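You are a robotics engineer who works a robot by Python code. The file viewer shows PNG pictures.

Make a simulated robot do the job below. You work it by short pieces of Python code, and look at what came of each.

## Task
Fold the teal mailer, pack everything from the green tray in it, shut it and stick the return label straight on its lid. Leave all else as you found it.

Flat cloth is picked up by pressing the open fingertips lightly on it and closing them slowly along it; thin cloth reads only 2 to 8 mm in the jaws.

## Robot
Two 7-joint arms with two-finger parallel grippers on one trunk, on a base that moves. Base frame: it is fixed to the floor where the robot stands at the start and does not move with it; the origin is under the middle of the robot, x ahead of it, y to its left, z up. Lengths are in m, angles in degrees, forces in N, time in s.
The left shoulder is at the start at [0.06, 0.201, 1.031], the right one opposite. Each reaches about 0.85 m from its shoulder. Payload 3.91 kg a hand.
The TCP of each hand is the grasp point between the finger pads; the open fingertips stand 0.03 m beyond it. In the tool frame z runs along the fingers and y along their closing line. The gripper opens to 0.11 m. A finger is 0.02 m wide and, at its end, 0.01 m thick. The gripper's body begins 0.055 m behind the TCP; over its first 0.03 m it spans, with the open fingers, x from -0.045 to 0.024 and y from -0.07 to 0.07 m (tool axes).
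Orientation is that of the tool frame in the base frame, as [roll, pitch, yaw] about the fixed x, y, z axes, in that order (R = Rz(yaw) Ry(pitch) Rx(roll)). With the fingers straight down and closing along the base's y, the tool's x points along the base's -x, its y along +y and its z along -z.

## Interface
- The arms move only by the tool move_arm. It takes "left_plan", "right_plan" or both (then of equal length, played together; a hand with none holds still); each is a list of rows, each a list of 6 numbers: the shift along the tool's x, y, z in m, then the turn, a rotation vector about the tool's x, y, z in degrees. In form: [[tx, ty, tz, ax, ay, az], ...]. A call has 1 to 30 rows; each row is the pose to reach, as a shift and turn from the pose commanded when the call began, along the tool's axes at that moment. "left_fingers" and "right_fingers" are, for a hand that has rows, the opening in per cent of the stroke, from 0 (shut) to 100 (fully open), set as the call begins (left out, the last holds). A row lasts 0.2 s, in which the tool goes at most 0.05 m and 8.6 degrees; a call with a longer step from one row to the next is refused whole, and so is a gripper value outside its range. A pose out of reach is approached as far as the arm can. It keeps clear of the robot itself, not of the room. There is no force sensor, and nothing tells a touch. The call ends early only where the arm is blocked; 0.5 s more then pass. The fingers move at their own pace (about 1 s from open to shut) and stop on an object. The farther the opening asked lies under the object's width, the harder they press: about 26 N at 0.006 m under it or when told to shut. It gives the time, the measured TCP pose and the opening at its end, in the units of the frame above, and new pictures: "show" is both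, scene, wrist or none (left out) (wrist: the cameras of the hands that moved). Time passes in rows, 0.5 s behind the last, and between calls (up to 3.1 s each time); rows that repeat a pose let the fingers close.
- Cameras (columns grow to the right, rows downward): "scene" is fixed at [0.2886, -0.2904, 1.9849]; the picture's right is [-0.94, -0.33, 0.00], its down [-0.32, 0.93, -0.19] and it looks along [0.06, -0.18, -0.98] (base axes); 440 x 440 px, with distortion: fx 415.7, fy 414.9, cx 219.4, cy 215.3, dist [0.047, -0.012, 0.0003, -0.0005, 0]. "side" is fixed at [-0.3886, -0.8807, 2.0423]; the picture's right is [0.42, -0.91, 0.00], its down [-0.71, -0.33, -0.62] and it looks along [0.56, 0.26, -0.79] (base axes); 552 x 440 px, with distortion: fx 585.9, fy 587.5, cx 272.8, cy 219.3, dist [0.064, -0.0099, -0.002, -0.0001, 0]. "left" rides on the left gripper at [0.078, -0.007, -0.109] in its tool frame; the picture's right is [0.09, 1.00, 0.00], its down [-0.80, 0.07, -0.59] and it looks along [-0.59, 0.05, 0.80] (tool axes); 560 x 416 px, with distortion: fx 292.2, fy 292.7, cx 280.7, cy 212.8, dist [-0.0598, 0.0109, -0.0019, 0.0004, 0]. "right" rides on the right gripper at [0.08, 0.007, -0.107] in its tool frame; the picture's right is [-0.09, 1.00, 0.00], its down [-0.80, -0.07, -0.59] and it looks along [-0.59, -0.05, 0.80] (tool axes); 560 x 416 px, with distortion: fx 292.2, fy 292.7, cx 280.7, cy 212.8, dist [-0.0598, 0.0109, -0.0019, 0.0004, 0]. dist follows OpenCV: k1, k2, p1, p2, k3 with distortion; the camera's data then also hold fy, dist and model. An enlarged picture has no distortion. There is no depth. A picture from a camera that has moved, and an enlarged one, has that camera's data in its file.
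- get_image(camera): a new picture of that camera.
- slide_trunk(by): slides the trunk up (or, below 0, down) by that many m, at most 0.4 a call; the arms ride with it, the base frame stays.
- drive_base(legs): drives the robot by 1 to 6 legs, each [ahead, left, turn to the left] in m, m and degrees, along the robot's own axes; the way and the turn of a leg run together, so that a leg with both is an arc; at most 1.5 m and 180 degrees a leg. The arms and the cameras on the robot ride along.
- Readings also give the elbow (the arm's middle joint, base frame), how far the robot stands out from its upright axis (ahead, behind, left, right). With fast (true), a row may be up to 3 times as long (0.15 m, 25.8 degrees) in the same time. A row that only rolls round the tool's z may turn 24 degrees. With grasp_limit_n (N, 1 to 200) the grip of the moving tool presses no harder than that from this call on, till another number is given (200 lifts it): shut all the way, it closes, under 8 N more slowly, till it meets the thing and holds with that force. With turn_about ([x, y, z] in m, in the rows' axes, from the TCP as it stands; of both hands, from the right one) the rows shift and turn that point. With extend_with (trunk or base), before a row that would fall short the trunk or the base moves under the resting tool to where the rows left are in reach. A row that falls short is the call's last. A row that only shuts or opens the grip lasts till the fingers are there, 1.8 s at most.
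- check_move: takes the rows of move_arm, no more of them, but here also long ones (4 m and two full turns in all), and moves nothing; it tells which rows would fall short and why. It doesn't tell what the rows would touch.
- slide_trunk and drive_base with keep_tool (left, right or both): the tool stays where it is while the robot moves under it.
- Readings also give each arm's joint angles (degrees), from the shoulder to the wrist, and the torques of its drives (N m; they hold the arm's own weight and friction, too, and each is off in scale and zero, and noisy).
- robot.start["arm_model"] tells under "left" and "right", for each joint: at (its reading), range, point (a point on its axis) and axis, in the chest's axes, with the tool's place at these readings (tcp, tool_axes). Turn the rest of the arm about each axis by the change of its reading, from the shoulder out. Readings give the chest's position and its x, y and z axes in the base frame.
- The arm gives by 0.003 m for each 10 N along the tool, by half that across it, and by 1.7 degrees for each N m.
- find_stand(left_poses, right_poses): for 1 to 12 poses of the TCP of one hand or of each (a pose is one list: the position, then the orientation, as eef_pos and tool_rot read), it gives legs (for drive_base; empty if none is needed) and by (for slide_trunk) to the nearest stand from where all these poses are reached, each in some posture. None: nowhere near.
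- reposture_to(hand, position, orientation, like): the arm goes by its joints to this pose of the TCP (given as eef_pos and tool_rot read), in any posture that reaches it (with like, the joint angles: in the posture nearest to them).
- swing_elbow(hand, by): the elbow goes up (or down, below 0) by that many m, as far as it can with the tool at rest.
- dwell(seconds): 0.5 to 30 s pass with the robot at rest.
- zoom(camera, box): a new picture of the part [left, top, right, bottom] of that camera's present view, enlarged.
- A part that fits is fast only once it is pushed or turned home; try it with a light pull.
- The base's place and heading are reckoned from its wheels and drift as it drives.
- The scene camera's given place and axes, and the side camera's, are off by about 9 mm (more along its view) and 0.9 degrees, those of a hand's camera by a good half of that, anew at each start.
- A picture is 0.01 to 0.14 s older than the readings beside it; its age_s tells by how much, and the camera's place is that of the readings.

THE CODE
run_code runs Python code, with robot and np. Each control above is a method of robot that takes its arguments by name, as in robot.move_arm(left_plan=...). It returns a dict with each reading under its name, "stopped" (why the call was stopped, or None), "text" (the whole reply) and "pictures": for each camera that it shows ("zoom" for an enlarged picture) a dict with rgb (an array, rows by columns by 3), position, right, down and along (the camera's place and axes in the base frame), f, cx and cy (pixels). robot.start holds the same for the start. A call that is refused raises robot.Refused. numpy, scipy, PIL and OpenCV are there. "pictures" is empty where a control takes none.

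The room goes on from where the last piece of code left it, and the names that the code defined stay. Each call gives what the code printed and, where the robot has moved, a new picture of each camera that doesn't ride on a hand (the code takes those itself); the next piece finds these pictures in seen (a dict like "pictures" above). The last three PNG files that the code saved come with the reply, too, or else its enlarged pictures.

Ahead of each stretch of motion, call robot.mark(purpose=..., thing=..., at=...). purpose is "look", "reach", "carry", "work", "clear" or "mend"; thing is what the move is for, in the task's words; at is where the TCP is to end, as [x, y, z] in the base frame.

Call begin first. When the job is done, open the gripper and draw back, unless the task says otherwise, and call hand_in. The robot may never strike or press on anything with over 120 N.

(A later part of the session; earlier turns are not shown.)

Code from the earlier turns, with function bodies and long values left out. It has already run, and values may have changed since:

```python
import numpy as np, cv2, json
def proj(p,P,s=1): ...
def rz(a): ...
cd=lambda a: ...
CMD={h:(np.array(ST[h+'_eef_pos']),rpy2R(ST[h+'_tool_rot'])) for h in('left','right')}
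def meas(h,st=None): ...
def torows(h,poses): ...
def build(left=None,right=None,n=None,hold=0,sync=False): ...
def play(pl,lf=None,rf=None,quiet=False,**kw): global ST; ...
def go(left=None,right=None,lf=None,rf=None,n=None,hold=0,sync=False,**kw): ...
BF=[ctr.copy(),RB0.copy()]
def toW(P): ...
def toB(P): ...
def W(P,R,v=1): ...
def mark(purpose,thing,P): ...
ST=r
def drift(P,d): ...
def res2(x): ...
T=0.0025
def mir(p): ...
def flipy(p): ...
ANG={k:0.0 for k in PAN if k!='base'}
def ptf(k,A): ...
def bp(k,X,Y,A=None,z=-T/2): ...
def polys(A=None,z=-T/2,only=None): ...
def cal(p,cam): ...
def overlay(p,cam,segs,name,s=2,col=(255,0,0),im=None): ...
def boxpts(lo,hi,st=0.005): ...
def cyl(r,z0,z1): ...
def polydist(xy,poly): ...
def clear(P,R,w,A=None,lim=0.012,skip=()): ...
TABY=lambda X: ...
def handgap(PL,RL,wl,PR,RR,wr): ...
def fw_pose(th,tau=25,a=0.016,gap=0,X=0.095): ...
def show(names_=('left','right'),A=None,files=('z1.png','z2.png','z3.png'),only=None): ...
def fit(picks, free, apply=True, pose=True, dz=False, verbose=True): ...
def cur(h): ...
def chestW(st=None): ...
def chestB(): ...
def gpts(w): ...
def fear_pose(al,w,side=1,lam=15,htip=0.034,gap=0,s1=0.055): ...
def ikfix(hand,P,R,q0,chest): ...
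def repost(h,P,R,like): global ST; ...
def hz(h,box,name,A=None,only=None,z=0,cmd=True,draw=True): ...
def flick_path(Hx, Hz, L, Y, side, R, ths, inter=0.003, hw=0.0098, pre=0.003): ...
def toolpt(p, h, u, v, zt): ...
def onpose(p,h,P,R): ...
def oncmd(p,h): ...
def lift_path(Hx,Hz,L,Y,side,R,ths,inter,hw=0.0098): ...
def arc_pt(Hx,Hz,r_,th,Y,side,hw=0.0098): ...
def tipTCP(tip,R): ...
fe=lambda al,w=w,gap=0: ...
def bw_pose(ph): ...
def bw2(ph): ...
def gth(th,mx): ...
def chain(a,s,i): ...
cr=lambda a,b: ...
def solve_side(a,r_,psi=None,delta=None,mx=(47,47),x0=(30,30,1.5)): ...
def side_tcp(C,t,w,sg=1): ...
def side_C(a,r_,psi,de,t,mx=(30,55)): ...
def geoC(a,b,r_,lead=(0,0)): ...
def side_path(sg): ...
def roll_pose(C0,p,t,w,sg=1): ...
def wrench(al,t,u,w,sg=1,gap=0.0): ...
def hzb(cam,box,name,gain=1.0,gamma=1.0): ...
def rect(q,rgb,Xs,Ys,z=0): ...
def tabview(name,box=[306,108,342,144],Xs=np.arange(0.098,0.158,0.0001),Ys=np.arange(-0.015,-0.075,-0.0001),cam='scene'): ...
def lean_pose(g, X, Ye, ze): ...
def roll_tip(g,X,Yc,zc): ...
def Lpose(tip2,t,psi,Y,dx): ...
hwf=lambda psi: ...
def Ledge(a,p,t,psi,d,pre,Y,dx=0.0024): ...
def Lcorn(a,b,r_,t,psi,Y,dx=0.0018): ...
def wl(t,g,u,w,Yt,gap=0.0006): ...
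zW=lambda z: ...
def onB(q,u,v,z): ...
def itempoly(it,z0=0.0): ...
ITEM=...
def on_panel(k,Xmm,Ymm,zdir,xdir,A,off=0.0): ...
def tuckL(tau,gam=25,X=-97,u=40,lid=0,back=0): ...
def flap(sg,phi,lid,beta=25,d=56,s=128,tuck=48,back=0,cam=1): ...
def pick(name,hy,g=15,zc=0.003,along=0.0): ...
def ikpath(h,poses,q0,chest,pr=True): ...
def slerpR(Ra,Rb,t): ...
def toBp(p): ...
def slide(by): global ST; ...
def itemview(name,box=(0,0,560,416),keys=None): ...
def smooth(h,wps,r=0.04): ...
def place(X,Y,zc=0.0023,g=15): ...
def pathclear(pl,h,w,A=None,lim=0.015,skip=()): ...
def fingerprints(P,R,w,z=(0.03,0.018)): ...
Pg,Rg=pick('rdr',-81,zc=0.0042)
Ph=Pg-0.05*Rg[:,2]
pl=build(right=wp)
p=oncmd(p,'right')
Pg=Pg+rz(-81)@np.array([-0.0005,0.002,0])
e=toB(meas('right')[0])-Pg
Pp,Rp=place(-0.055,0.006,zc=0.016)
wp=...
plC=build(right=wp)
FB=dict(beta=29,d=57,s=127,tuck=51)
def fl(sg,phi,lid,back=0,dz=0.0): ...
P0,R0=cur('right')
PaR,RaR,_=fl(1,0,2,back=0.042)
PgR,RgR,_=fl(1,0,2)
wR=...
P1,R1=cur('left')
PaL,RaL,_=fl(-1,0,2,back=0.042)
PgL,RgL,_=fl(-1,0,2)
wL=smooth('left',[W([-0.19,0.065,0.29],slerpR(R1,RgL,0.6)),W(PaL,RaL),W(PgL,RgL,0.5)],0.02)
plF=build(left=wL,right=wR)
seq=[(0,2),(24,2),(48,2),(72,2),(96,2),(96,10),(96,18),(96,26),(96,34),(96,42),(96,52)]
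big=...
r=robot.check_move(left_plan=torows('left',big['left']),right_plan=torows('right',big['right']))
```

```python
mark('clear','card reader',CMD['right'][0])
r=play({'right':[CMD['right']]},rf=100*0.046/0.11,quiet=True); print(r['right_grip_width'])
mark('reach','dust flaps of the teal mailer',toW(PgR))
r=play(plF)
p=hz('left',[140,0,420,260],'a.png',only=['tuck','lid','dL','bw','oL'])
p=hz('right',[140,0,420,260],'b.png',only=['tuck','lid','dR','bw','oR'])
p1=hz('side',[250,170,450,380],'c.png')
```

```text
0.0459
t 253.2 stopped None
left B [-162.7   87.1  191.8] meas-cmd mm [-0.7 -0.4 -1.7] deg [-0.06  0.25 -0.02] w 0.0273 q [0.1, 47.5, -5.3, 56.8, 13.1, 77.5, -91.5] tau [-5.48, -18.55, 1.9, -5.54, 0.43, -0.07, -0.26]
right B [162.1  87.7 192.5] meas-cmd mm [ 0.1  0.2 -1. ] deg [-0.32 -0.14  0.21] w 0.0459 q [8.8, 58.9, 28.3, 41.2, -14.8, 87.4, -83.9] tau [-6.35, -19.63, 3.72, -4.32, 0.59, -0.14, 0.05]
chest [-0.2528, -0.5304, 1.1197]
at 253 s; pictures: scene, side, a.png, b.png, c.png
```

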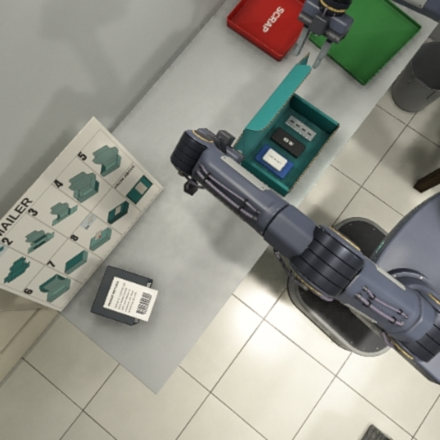

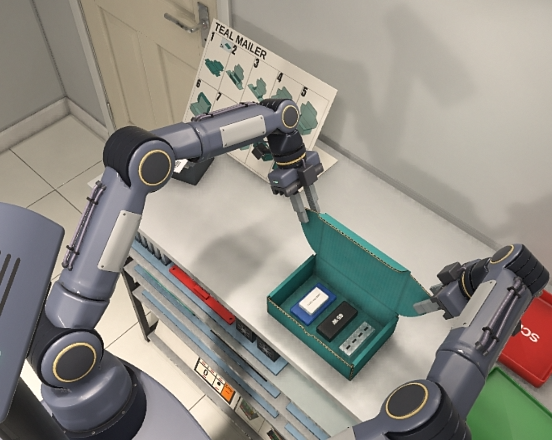

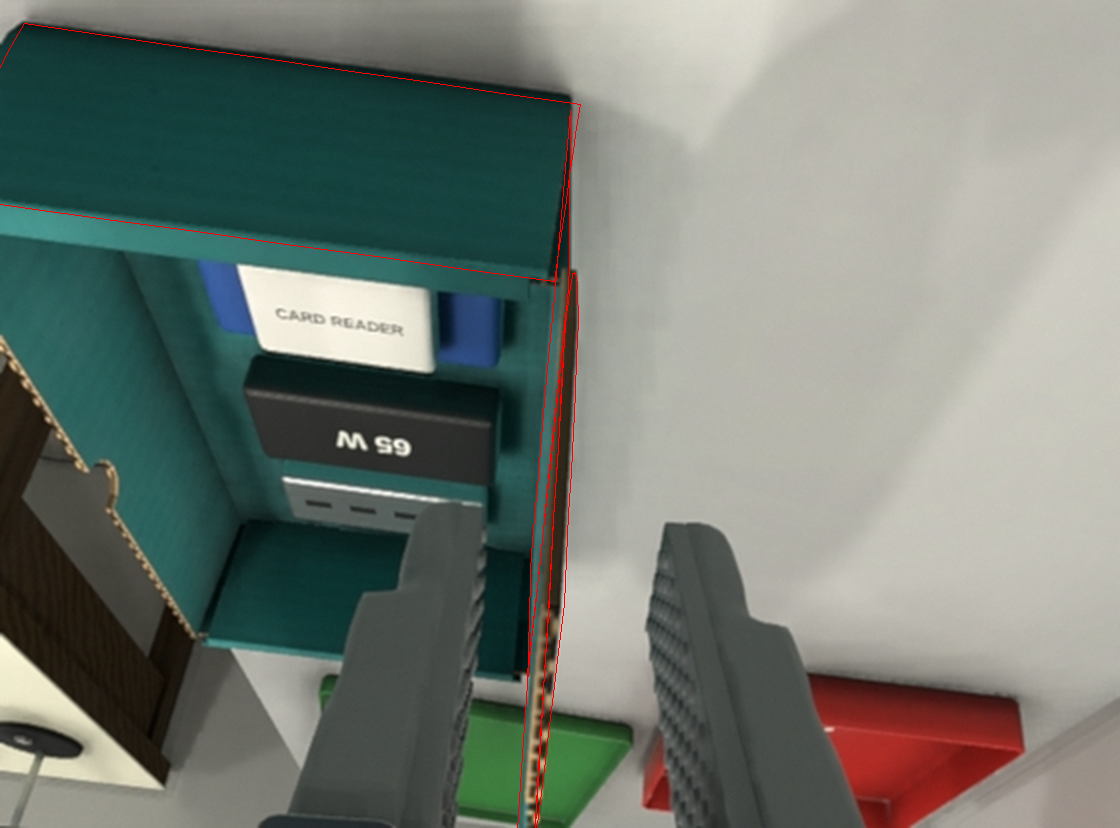

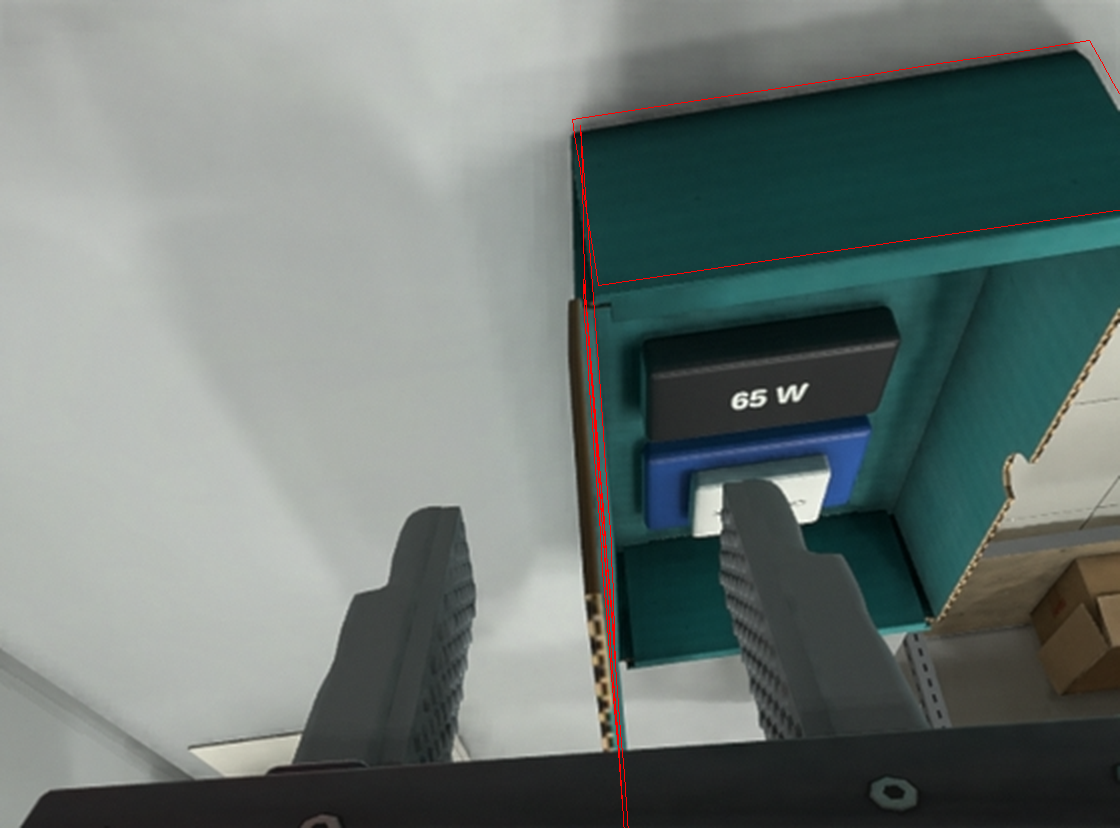

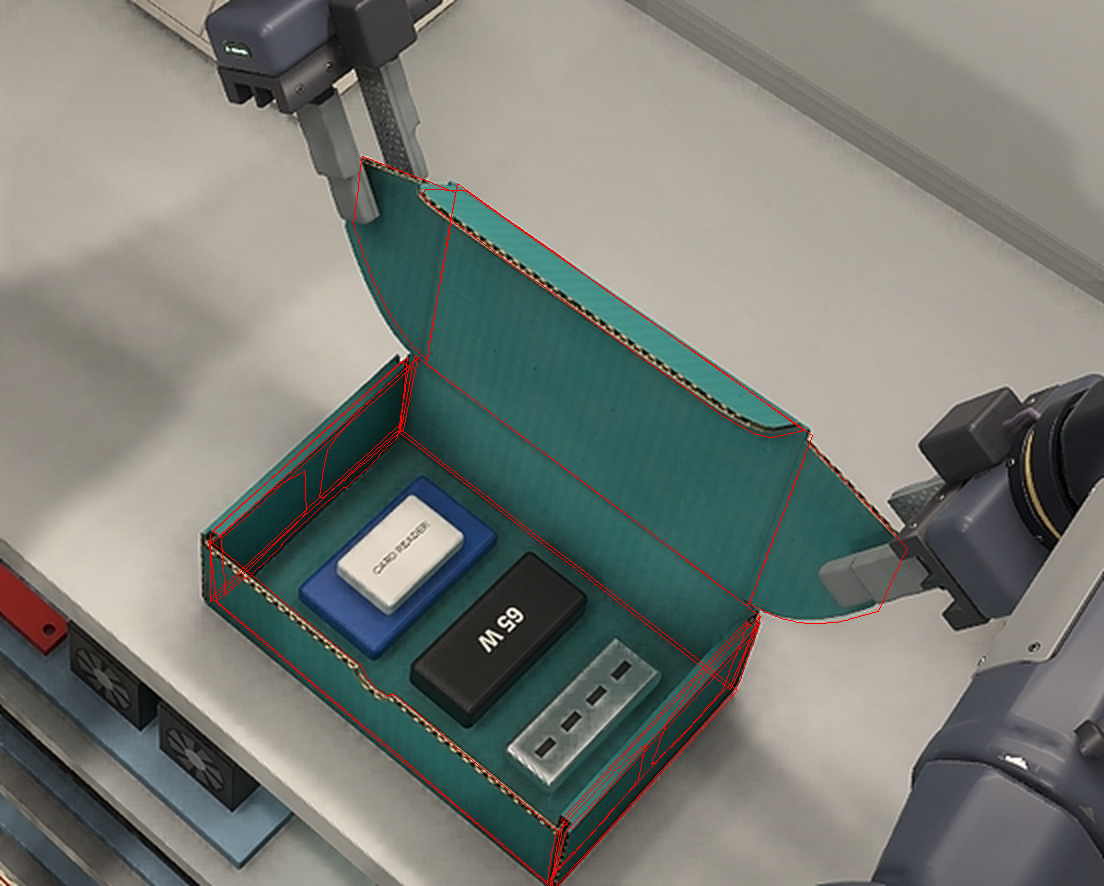

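```python
pl_=hz('left',[240,50,320,230],'a.png',only=['dL','oL'],z=-T)
pr_=hz('right',[240,50,320,230],'b.png',only=['dR','oR'],z=-T)
for h,p,k,sg in(('left',pl_,'dL',-1),('right',pr_,'dR',1)):
    q=cal(p,h); print(h,p['rgb'].shape)
    for X,Y in[(164,260),(164,207),(150,181),(141,169)]:
        print(X,Y,np.round(proj(q,toW(bp(k,sg*X,Y)),2)[0]))
```

```text
left (414, 560, 3)
164 260 [579. 640.]
164 207 [598. 224.]
150 181 [594. 159.]
141 169 [590. 150.]
right (414, 560, 3)
164 260 [611. 592.]
164 207 [587. 230.]
150 181 [585. 170.]
141 169 [585. 160.]
at 253 s; pictures: a.png, b.png
```

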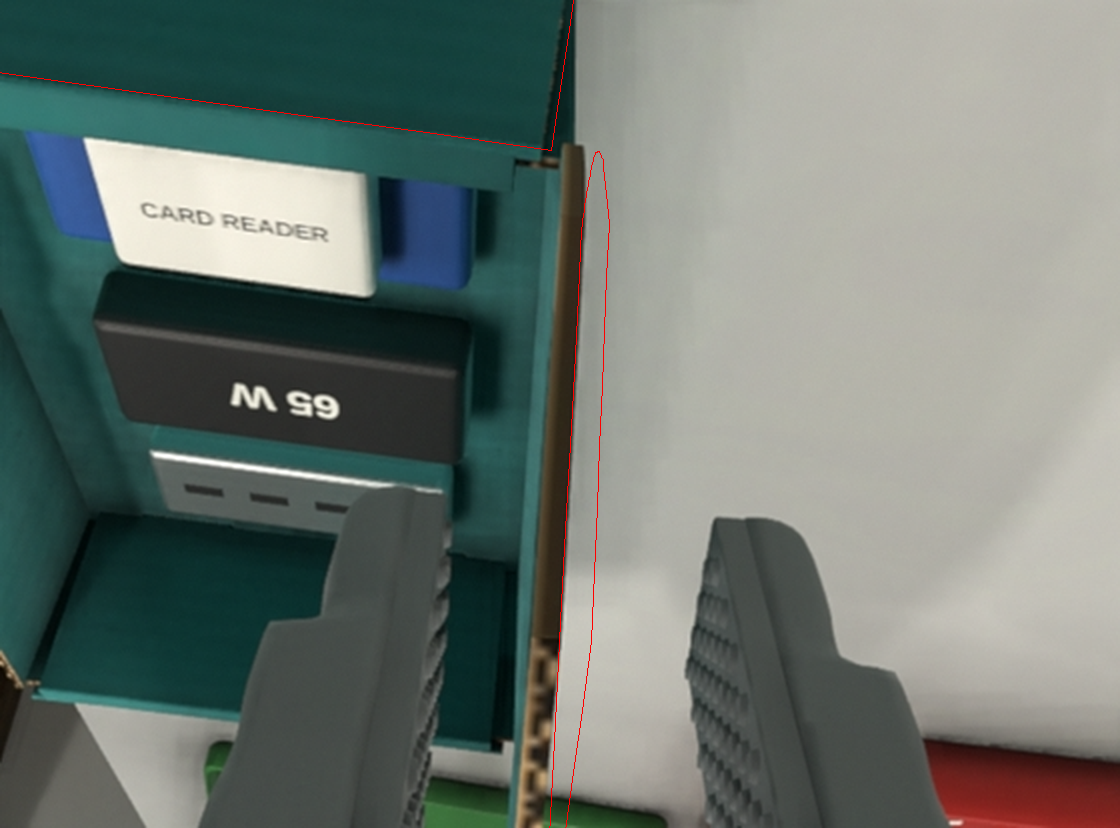

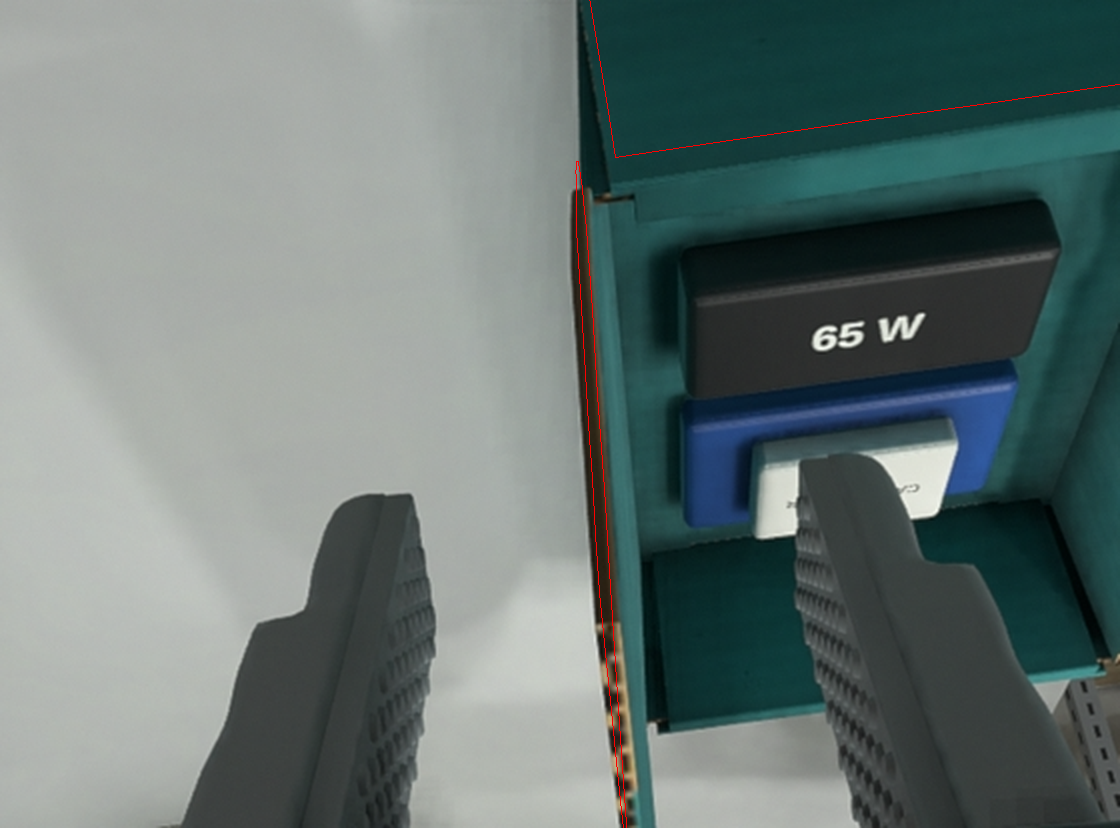

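```python
mark('work','dust flaps of the teal mailer',toW(fl(1,96,8)[0]))
r=play({'left':[CMD['left']],'right':[CMD['right']]},lf=0,rf=0,quiet=True); print(r['left_grip_width'],r['right_grip_width'])
assert 0.001<r['left_grip_width']<0.005 and 0.001<r['right_grip_width']<0.005
seq=[(ph,2+6*(ph/96)**2) for ph in np.linspace(0,96,13)[1:]]
r=go(left=[W(*fl(-1,ph,l,dz=-0.0005)[:2]) for ph,l in seq],right=[W(*fl(1,ph,l,dz=-0.0005)[:2]) for ph,l in seq],sync=True)
ANG.update(dL=96,dR=96,lid=8)
p=hz('left',[100,0,460,270],'a.png',only=['dL','sL','iL'],z=-T)
p=hz('right',[100,0,460,270],'b.png',only=['dR','sR','iR'],z=-T)
p1=hz('side',[250,170,450,380],'c.png')
```

```text
0.0018 0.0019
t 257.7 stopped None
left B [-98.9  16.3 191.5] meas-cmd mm [ 0.2 -1.3  1.3] deg [-0.11  0.11 -0.02] w 0.0018 q [-61.0, 45.2, -57.9, 101.0, 10.0, 26.0, 17.7] tau [-2.03, -10.13, -1.27, -3.92, 0.04, -0.1, -0.14]
right B [ 98.3  17.8 192.3] meas-cmd mm [-0.7  0.2  2.1] deg [ 0.09 -0.13  0.07] w 0.0019 q [-38.5, 35.2, -23.9, 97.8, -32.5, 28.3, 43.1] tau [-2.74, -11.7, -0.17, -6.15, -0.22, -0.19, 0.08]
chest [-0.2541, -0.5312, 1.1205]
at 258 s; pictures: scene, side, a.png, b.png, c.png
```

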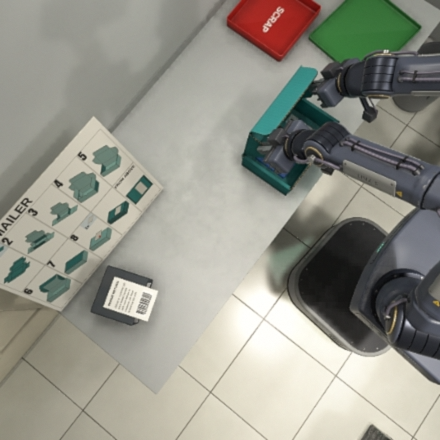

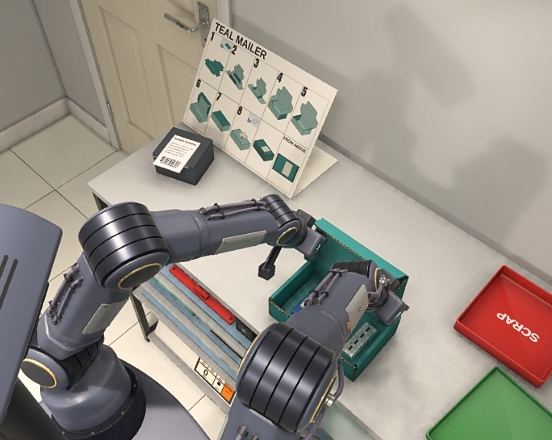

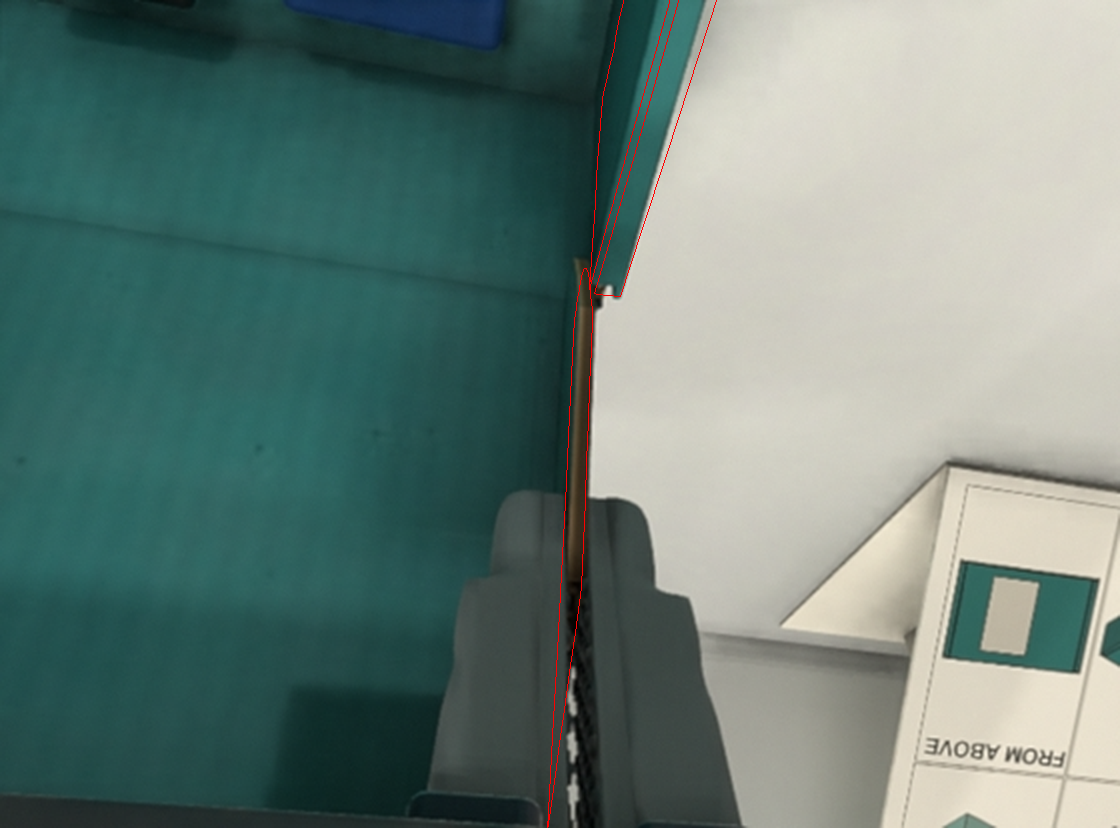

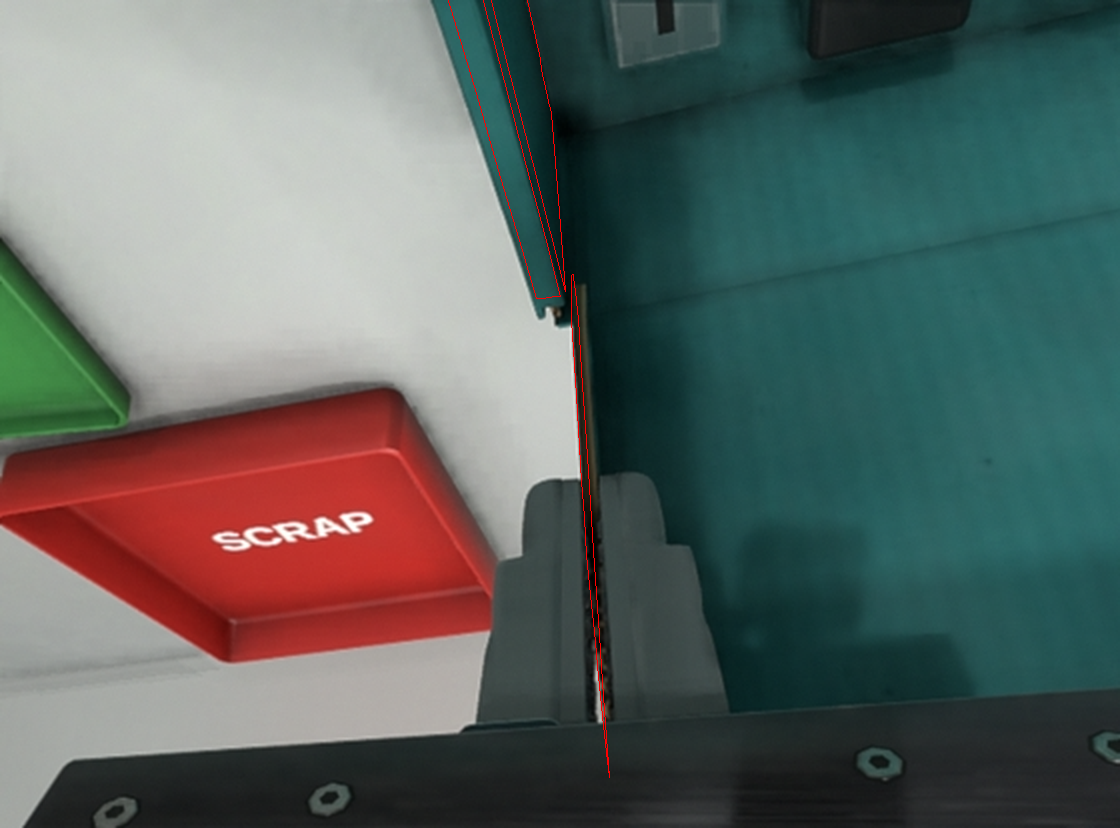

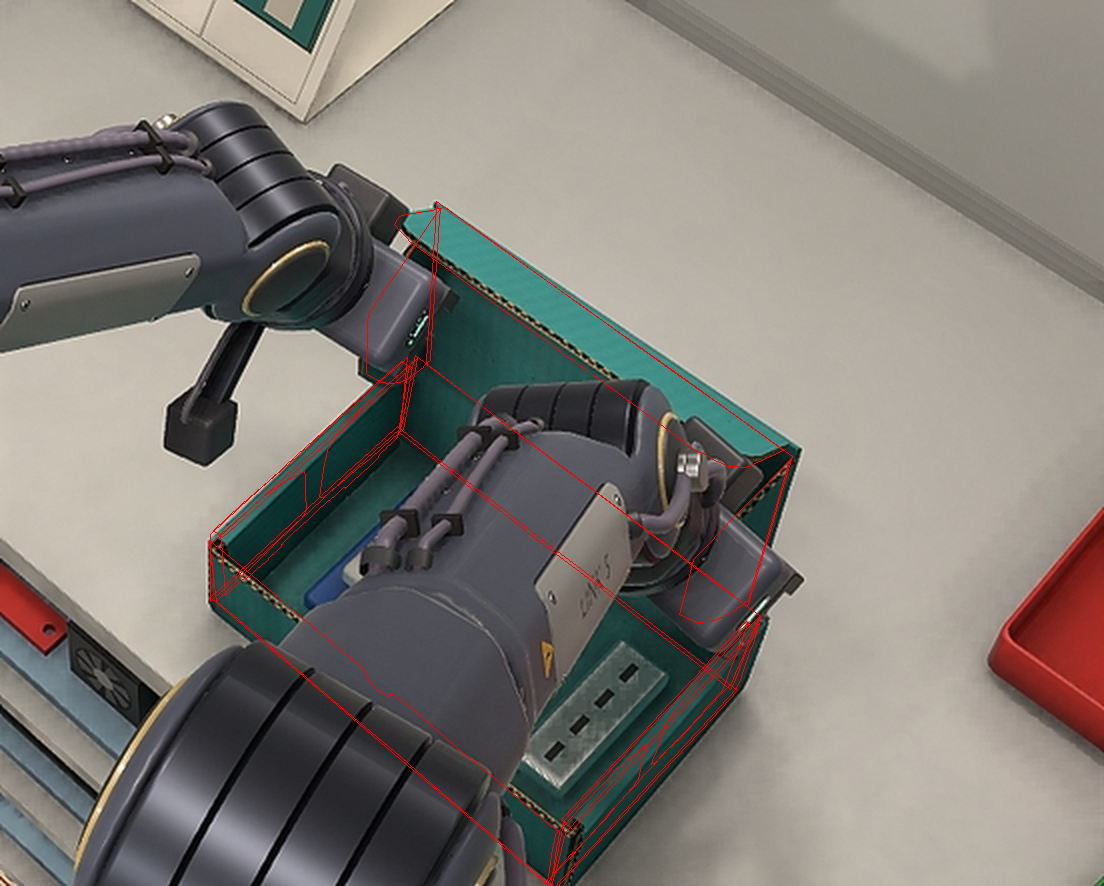

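```python
print(ST['left_elbow'],np.round(toB(ST['left_elbow']),3),np.round(toB(ST['right_elbow']),3))
p=hzb('left',[255,50,325,130],'a.png',gain=1.4,gamma=0.7)
p=hzb('right',[245,55,315,135],'b.png',gain=1.4,gamma=0.6)
seq=[(96,l) for l in np.linspace(8,52,12)[1:]]
plD=build(left=[W(*fl(-1,ph,l,dz=-0.0005)[:2],0.55) for ph,l in seq],right=[W(*fl(1,ph,l,dz=-0.0005)[:2],0.55) for ph,l in seq],sync=True); print(len(plD['left']))
r=robot.check_move(left_plan=torows('left',plD['left']),right_plan=torows('right',plD['right'])); print(r['text'])
```

```text
[-0.0601, -0.5161, 1.4178] [-0.107 -0.354  0.537] [ 0.164 -0.336  0.541]
13
every row is in reach
at 258 s; pictures: scene, side, a.png, b.png
```

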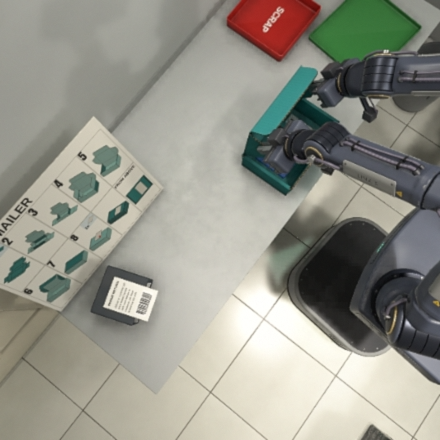

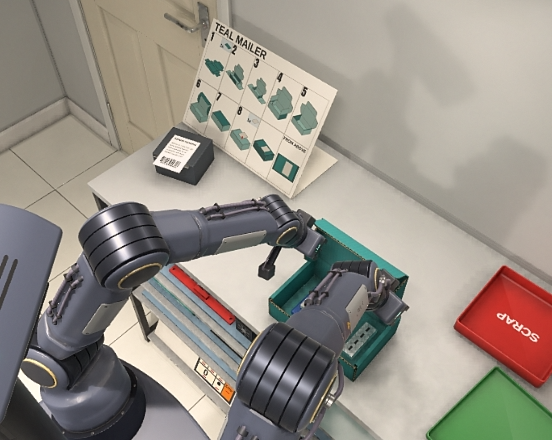

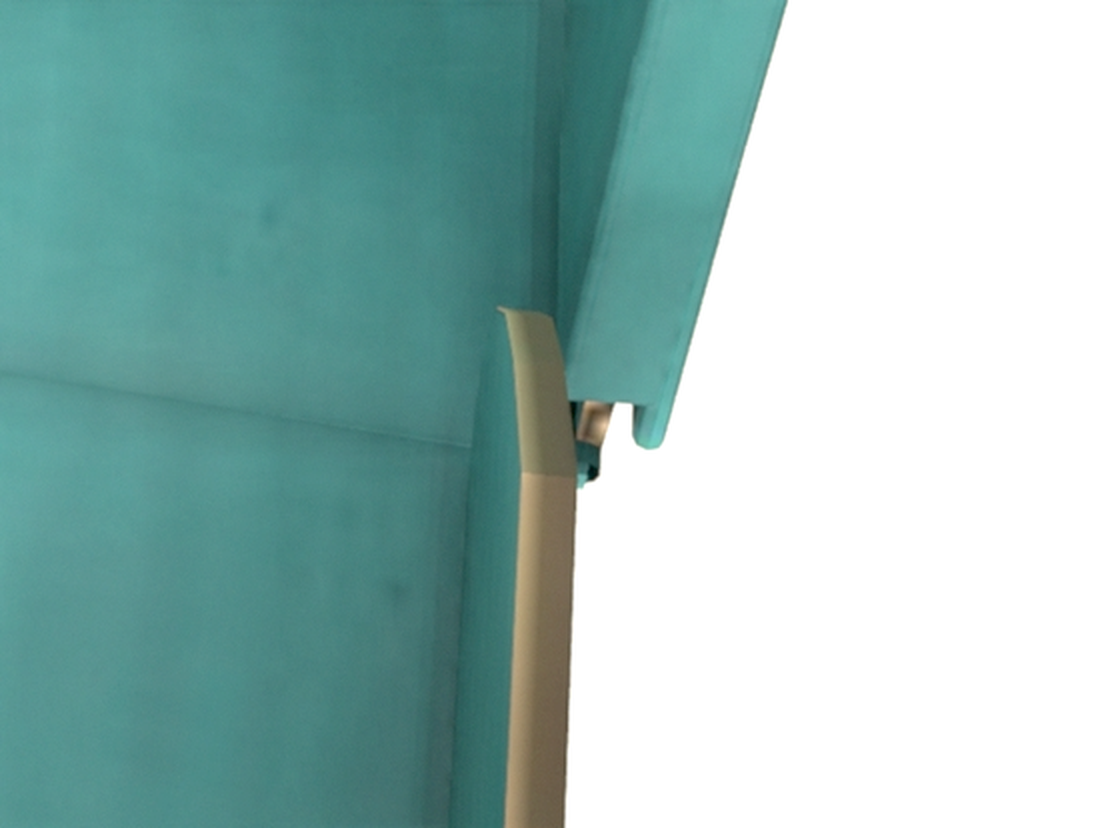

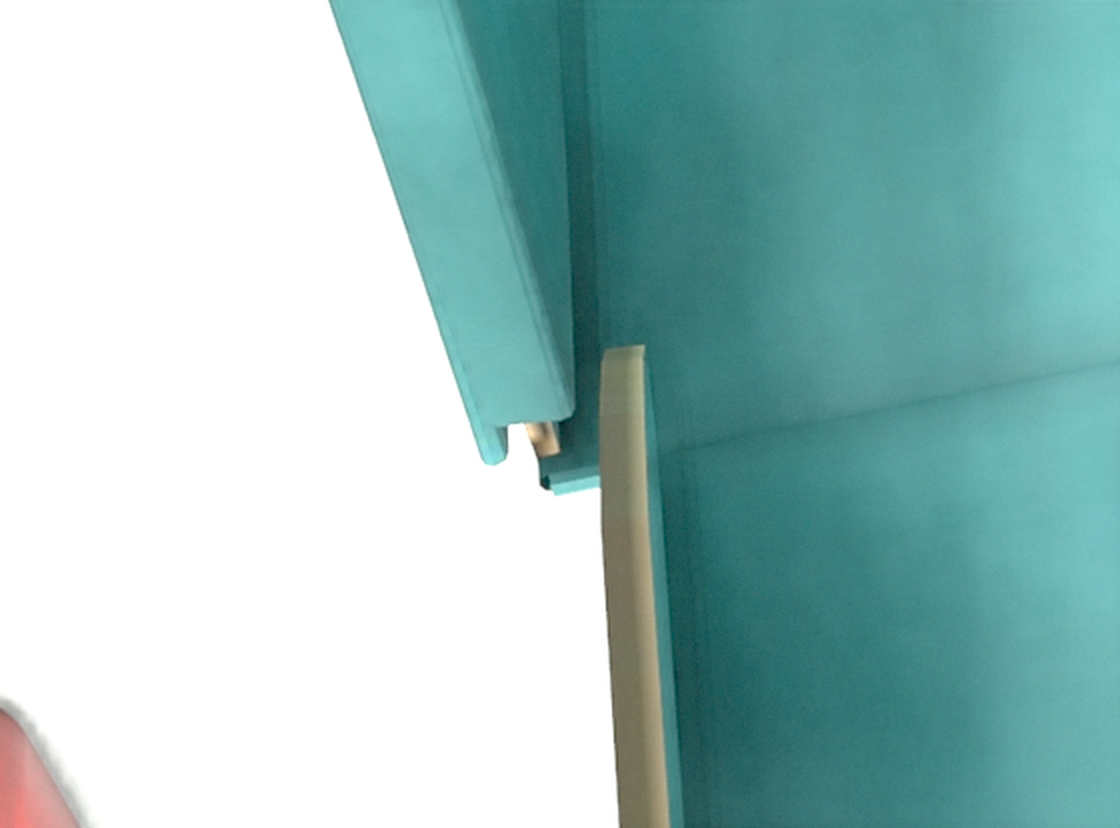

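```python
mark('work','lid of the teal mailer',plD['right'][-1][0])
r=play(plD)
ANG.update(lid=52)
print(np.round(toB(ST['left_elbow']),3),np.round(toB(ST['right_elbow']),3))
p=hz('left',[100,0,460,270],'a.png',only=['dL','sL','iL','fw'],z=-T)
p=hz('right',[100,0,460,270],'b.png',only=['dR','sR','iR','fw'],z=-T)
p1=hz('scene',[220,70,360,210],'c.png')
```

```text
t 264.3 stopped None
left B [-99.1 -50.8 115.2] meas-cmd mm [-0.   0.1  3.5] deg [ 0.38  0.07 -0.18] w 0.0018 q [-4.2, 56.9, 18.8, 132.5, -151.9, 93.8, 153.9] tau [-2.96, -9.71, 1.75, 0.61, 0.42, -0.48, 0.02]
right B [ 99.3 -50.5 111.9] meas-cmd mm [0.3 0.4 0.2] deg [0.64 0.04 0.5 ] w 0.0017 q [-72.9, 87.9, -61.0, 131.9, 17.1, -56.6, 55.6] tau [-1.83, -12.36, -5.2, 0.24, 0.95, -0.54, 0.1]
chest [-0.2541, -0.5298, 1.1193]
[-0.251 -0.177  0.422] [-0.116 -0.368  0.358]
at 264 s; pictures: scene, side, a.png, b.png, c.png
```

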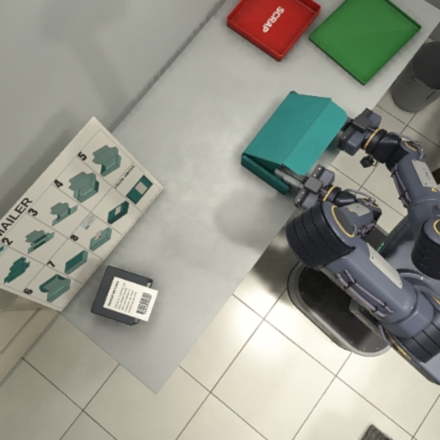

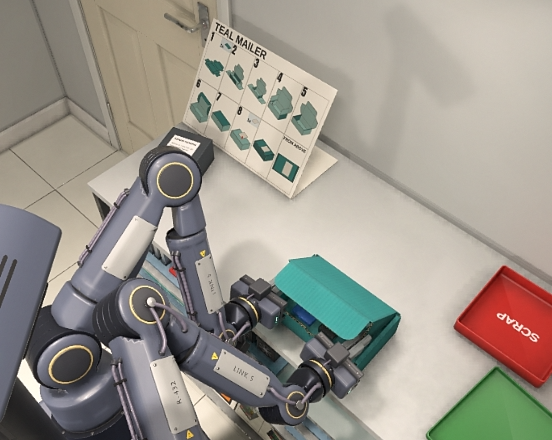

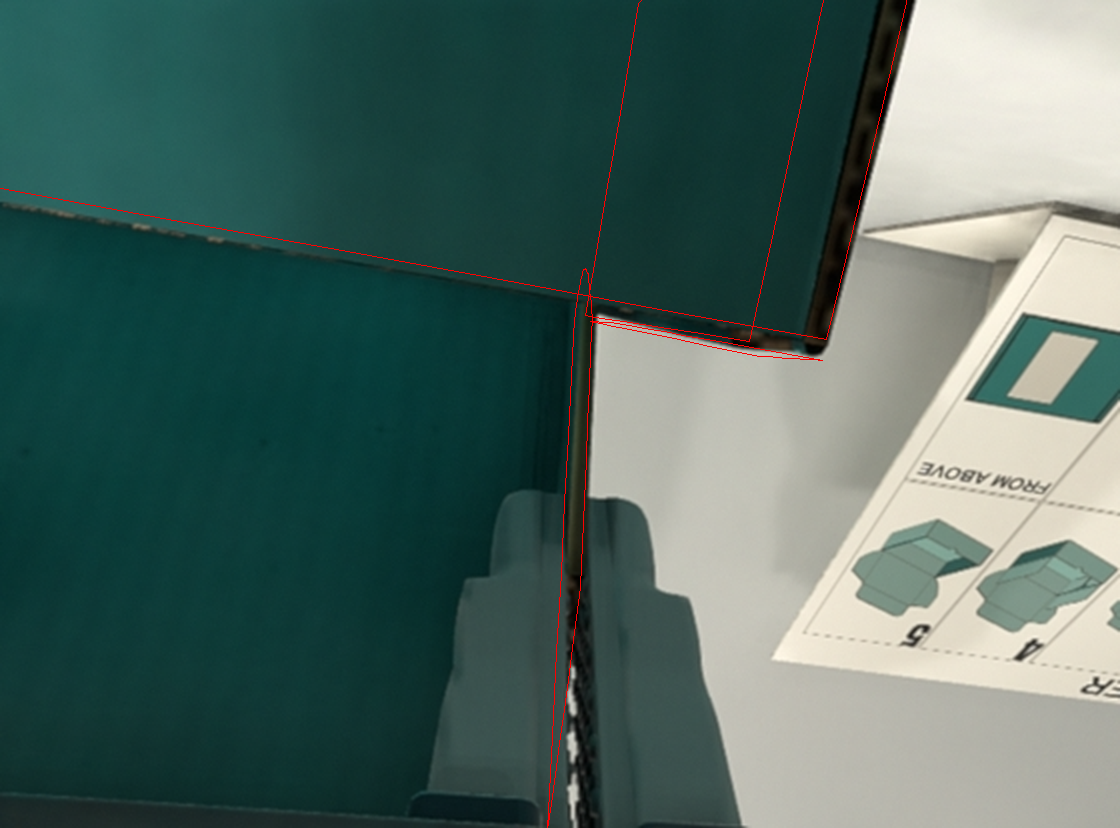

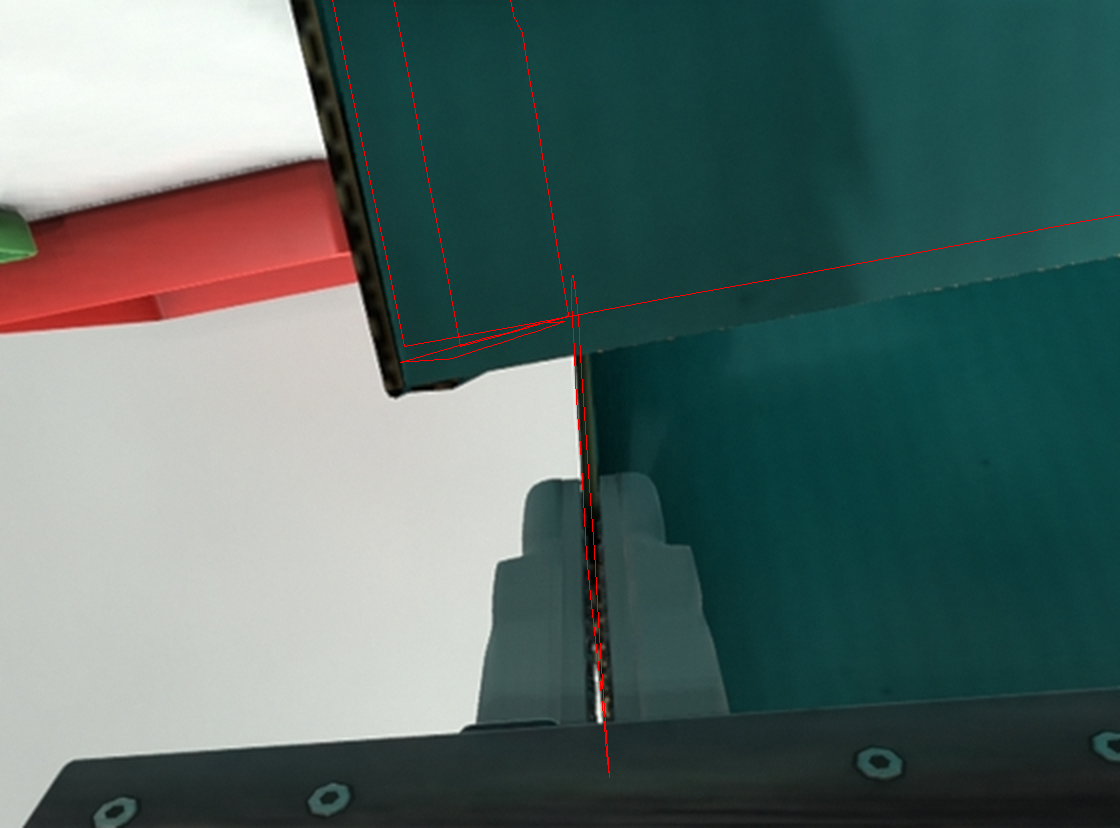

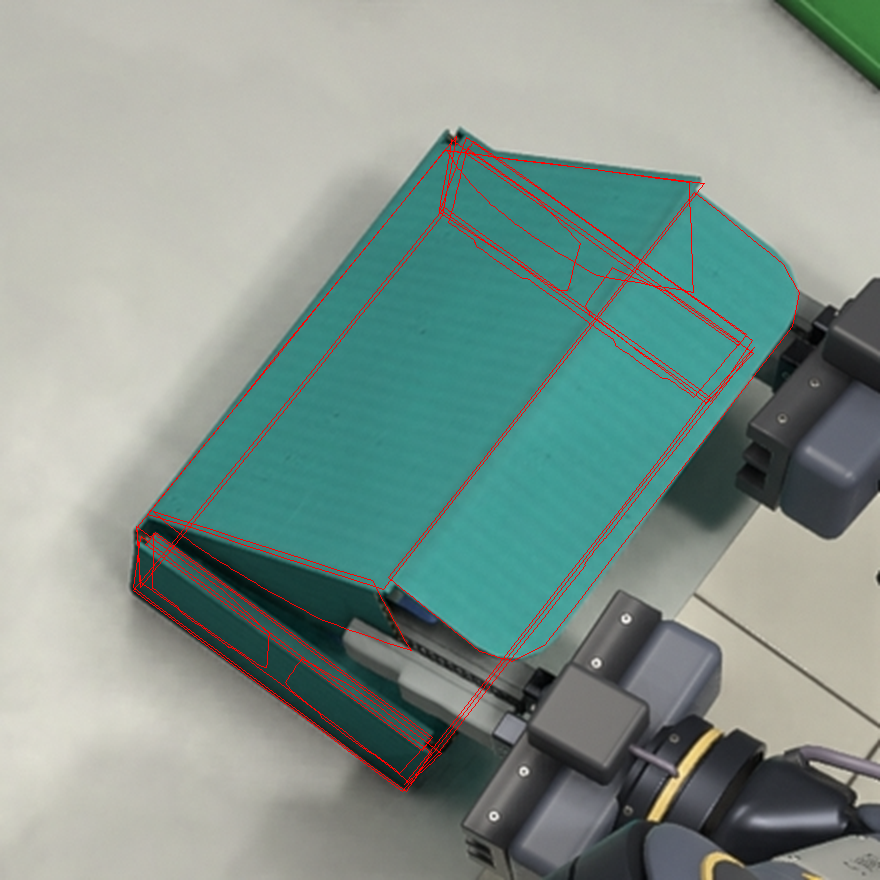

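```python
pa=hz('side',[330,270,430,370],'a.png',draw=False)
pb=hz('scene',[235,130,305,200],'b.png',draw=False)
pc=hz('scene',[280,80,350,150],'c.png',draw=False)
```

```text
at 264 s; pictures: a.png, b.png, c.png
```

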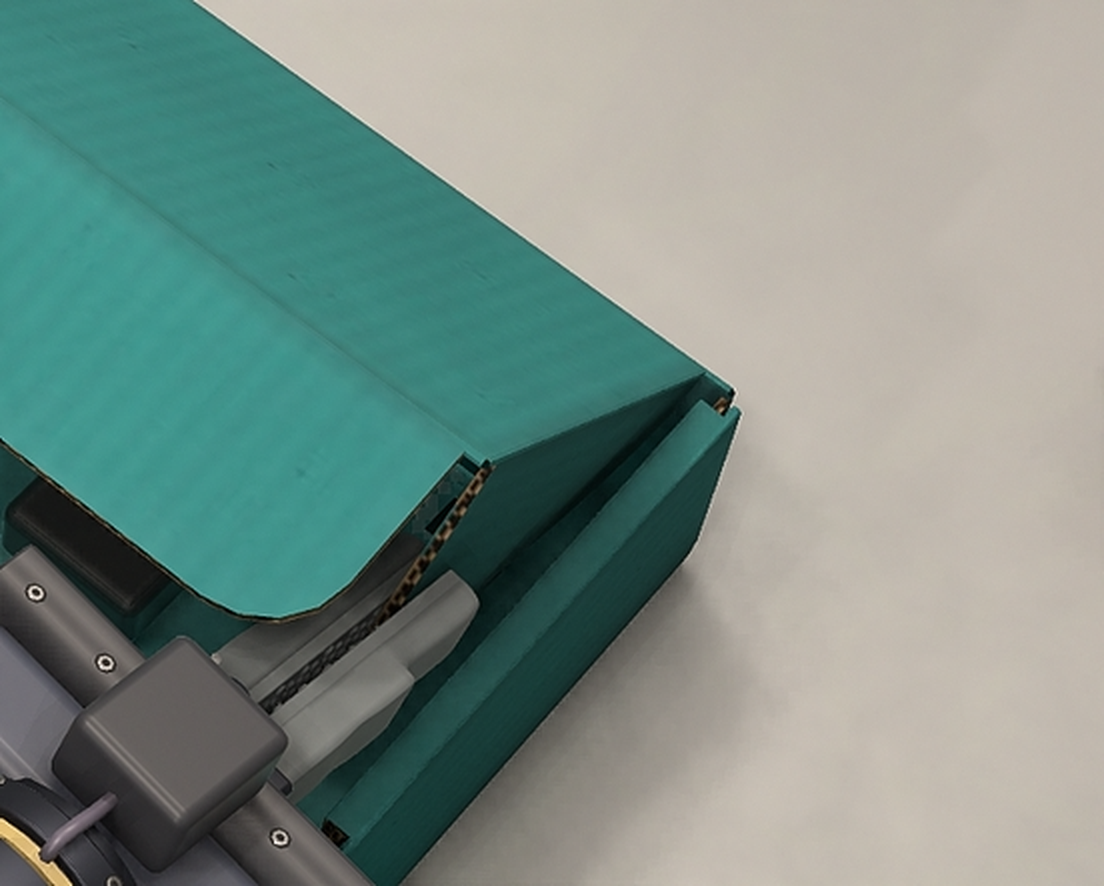

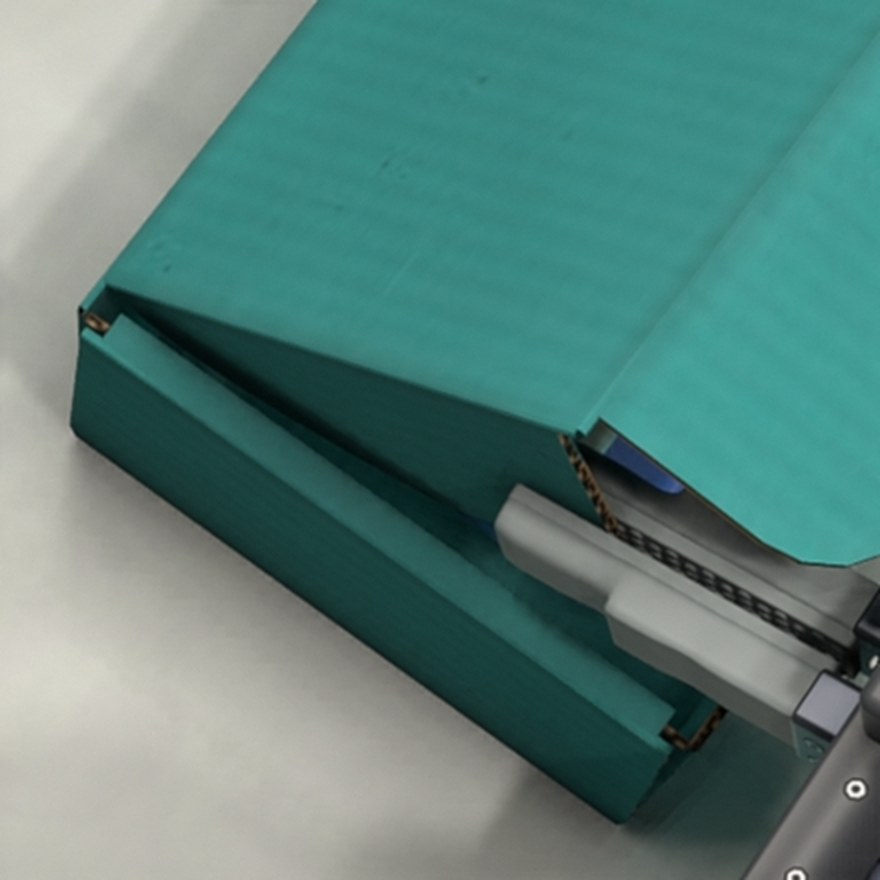

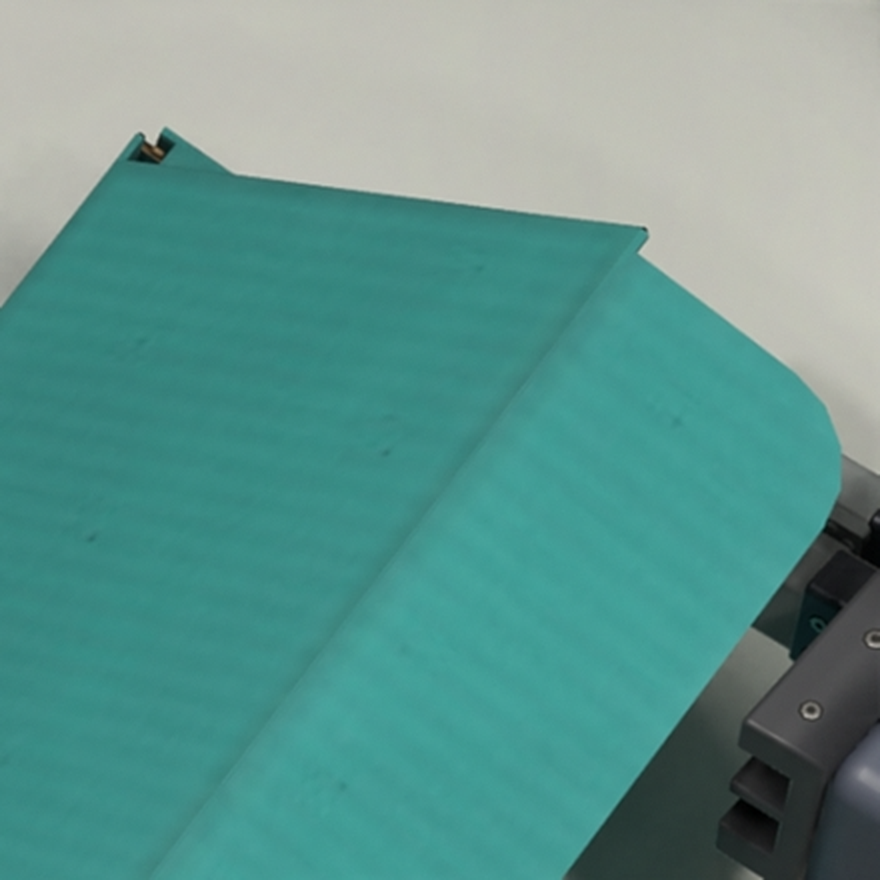

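```python
BFold=[BF[0].copy(),BF[1].copy()]
picks=[('scene',pb,72,433,'oL',-116.3,75.5,-T),('scene',pb,622,824,'oL',-116.3,-75.5,-T),('scene',pb,84,335,'oL',-184.5,75.5,-T),('scene',pb,668,752,'oL',-184.5,-75.5,-T),
('scene',pb,108,286,'lid',-105,142.5,-T),('scene',pb,602,418,'tuck',-100,287.7,-T),('scene',pc,165,128,'oR',184.5,75.5,-T/2),('scene',pc,638,252,'tuck',100,287.7,-T),
('side',pa,741,411,'oR',184.5,75.5,-T),('side',pa,692,555,'oR',116.3,75.5,-T),('side',pa,464,452,'tuck',100,287.7,-T),('side',pa,706,372,'lid',105,142.5,-T),('side',pa,232,612,'tuck',82,350,-T),('scene',pc,825,526,'tuck',80,350,-T),('scene',pb,850,566,'tuck',-85,349.5,-T)]
s=fit(picks,['bw','lid','tuck','oL','oR'],apply=False,dz=True)
s=fit(picks,['bw','lid','tuck','oL','oR'],apply=False,dz=False)
```

```text
shift mm [0.1 2.4 0.7] yaw 1.07 {'bw': np.float64(87.2), 'lid': np.float64(49.5), 'tuck': np.float64(61.7), 'oL': np.float64(90.2), 'oR': np.float64(89.1)} res mm [1.3 1.9 0.7 0.2 1.7 2.9 0.7 1.7 1.2 1.5 1.1 1.3 4.2 4.4 6.6]
shift mm [0.2 2.6 0. ] yaw 1.1 {'bw': np.float64(87.2), 'lid': np.float64(49.4), 'tuck': np.float64(61.2), 'oL': np.float64(90.3), 'oR': np.float64(89.0)} res mm [1.4 2.  0.7 0.1 1.6 2.9 0.9 1.7 1.5 1.4 1.  1.3 4.1 4.4 6.7]
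at 264 s; pictures: none, as the robot has not moved
```

```python
s=fit(picks[:12],['bw','lid'],apply=True,dz=False)
p=robot.zoom(camera='side',box=[260,240,410,380])['pictures']['zoom']
im=overlay(p,'side',polys(dict(ANG,tuck=51),z=-T,only=['tuck','lid','oR','fw']),None)
overlay(p,'side',polys(dict(ANG,tuck=61),z=-T,only=['tuck']),'a.png',col=(255,255,0),im=im)
p=robot.zoom(camera='scene',box=[230,80,350,200])['pictures']['zoom']
im=overlay(p,'scene',polys(dict(ANG,tuck=51),z=-T,only=['tuck','lid','oL','fw']),None)
overlay(p,'scene',polys(dict(ANG,tuck=61),z=-T,only=['tuck']),'b.png',col=(255,255,0),im=im);
```

```text
shift mm [0.8 2.6 0. ] yaw 1.26 {'bw': np.float64(87.2), 'lid': np.float64(50.4)} res mm [1.  1.4 0.5 0.4 1.6 2.2 1.7 0.8 0.9 1.1 1.4 0.8]
at 264 s; pictures: a.png, b.png
```

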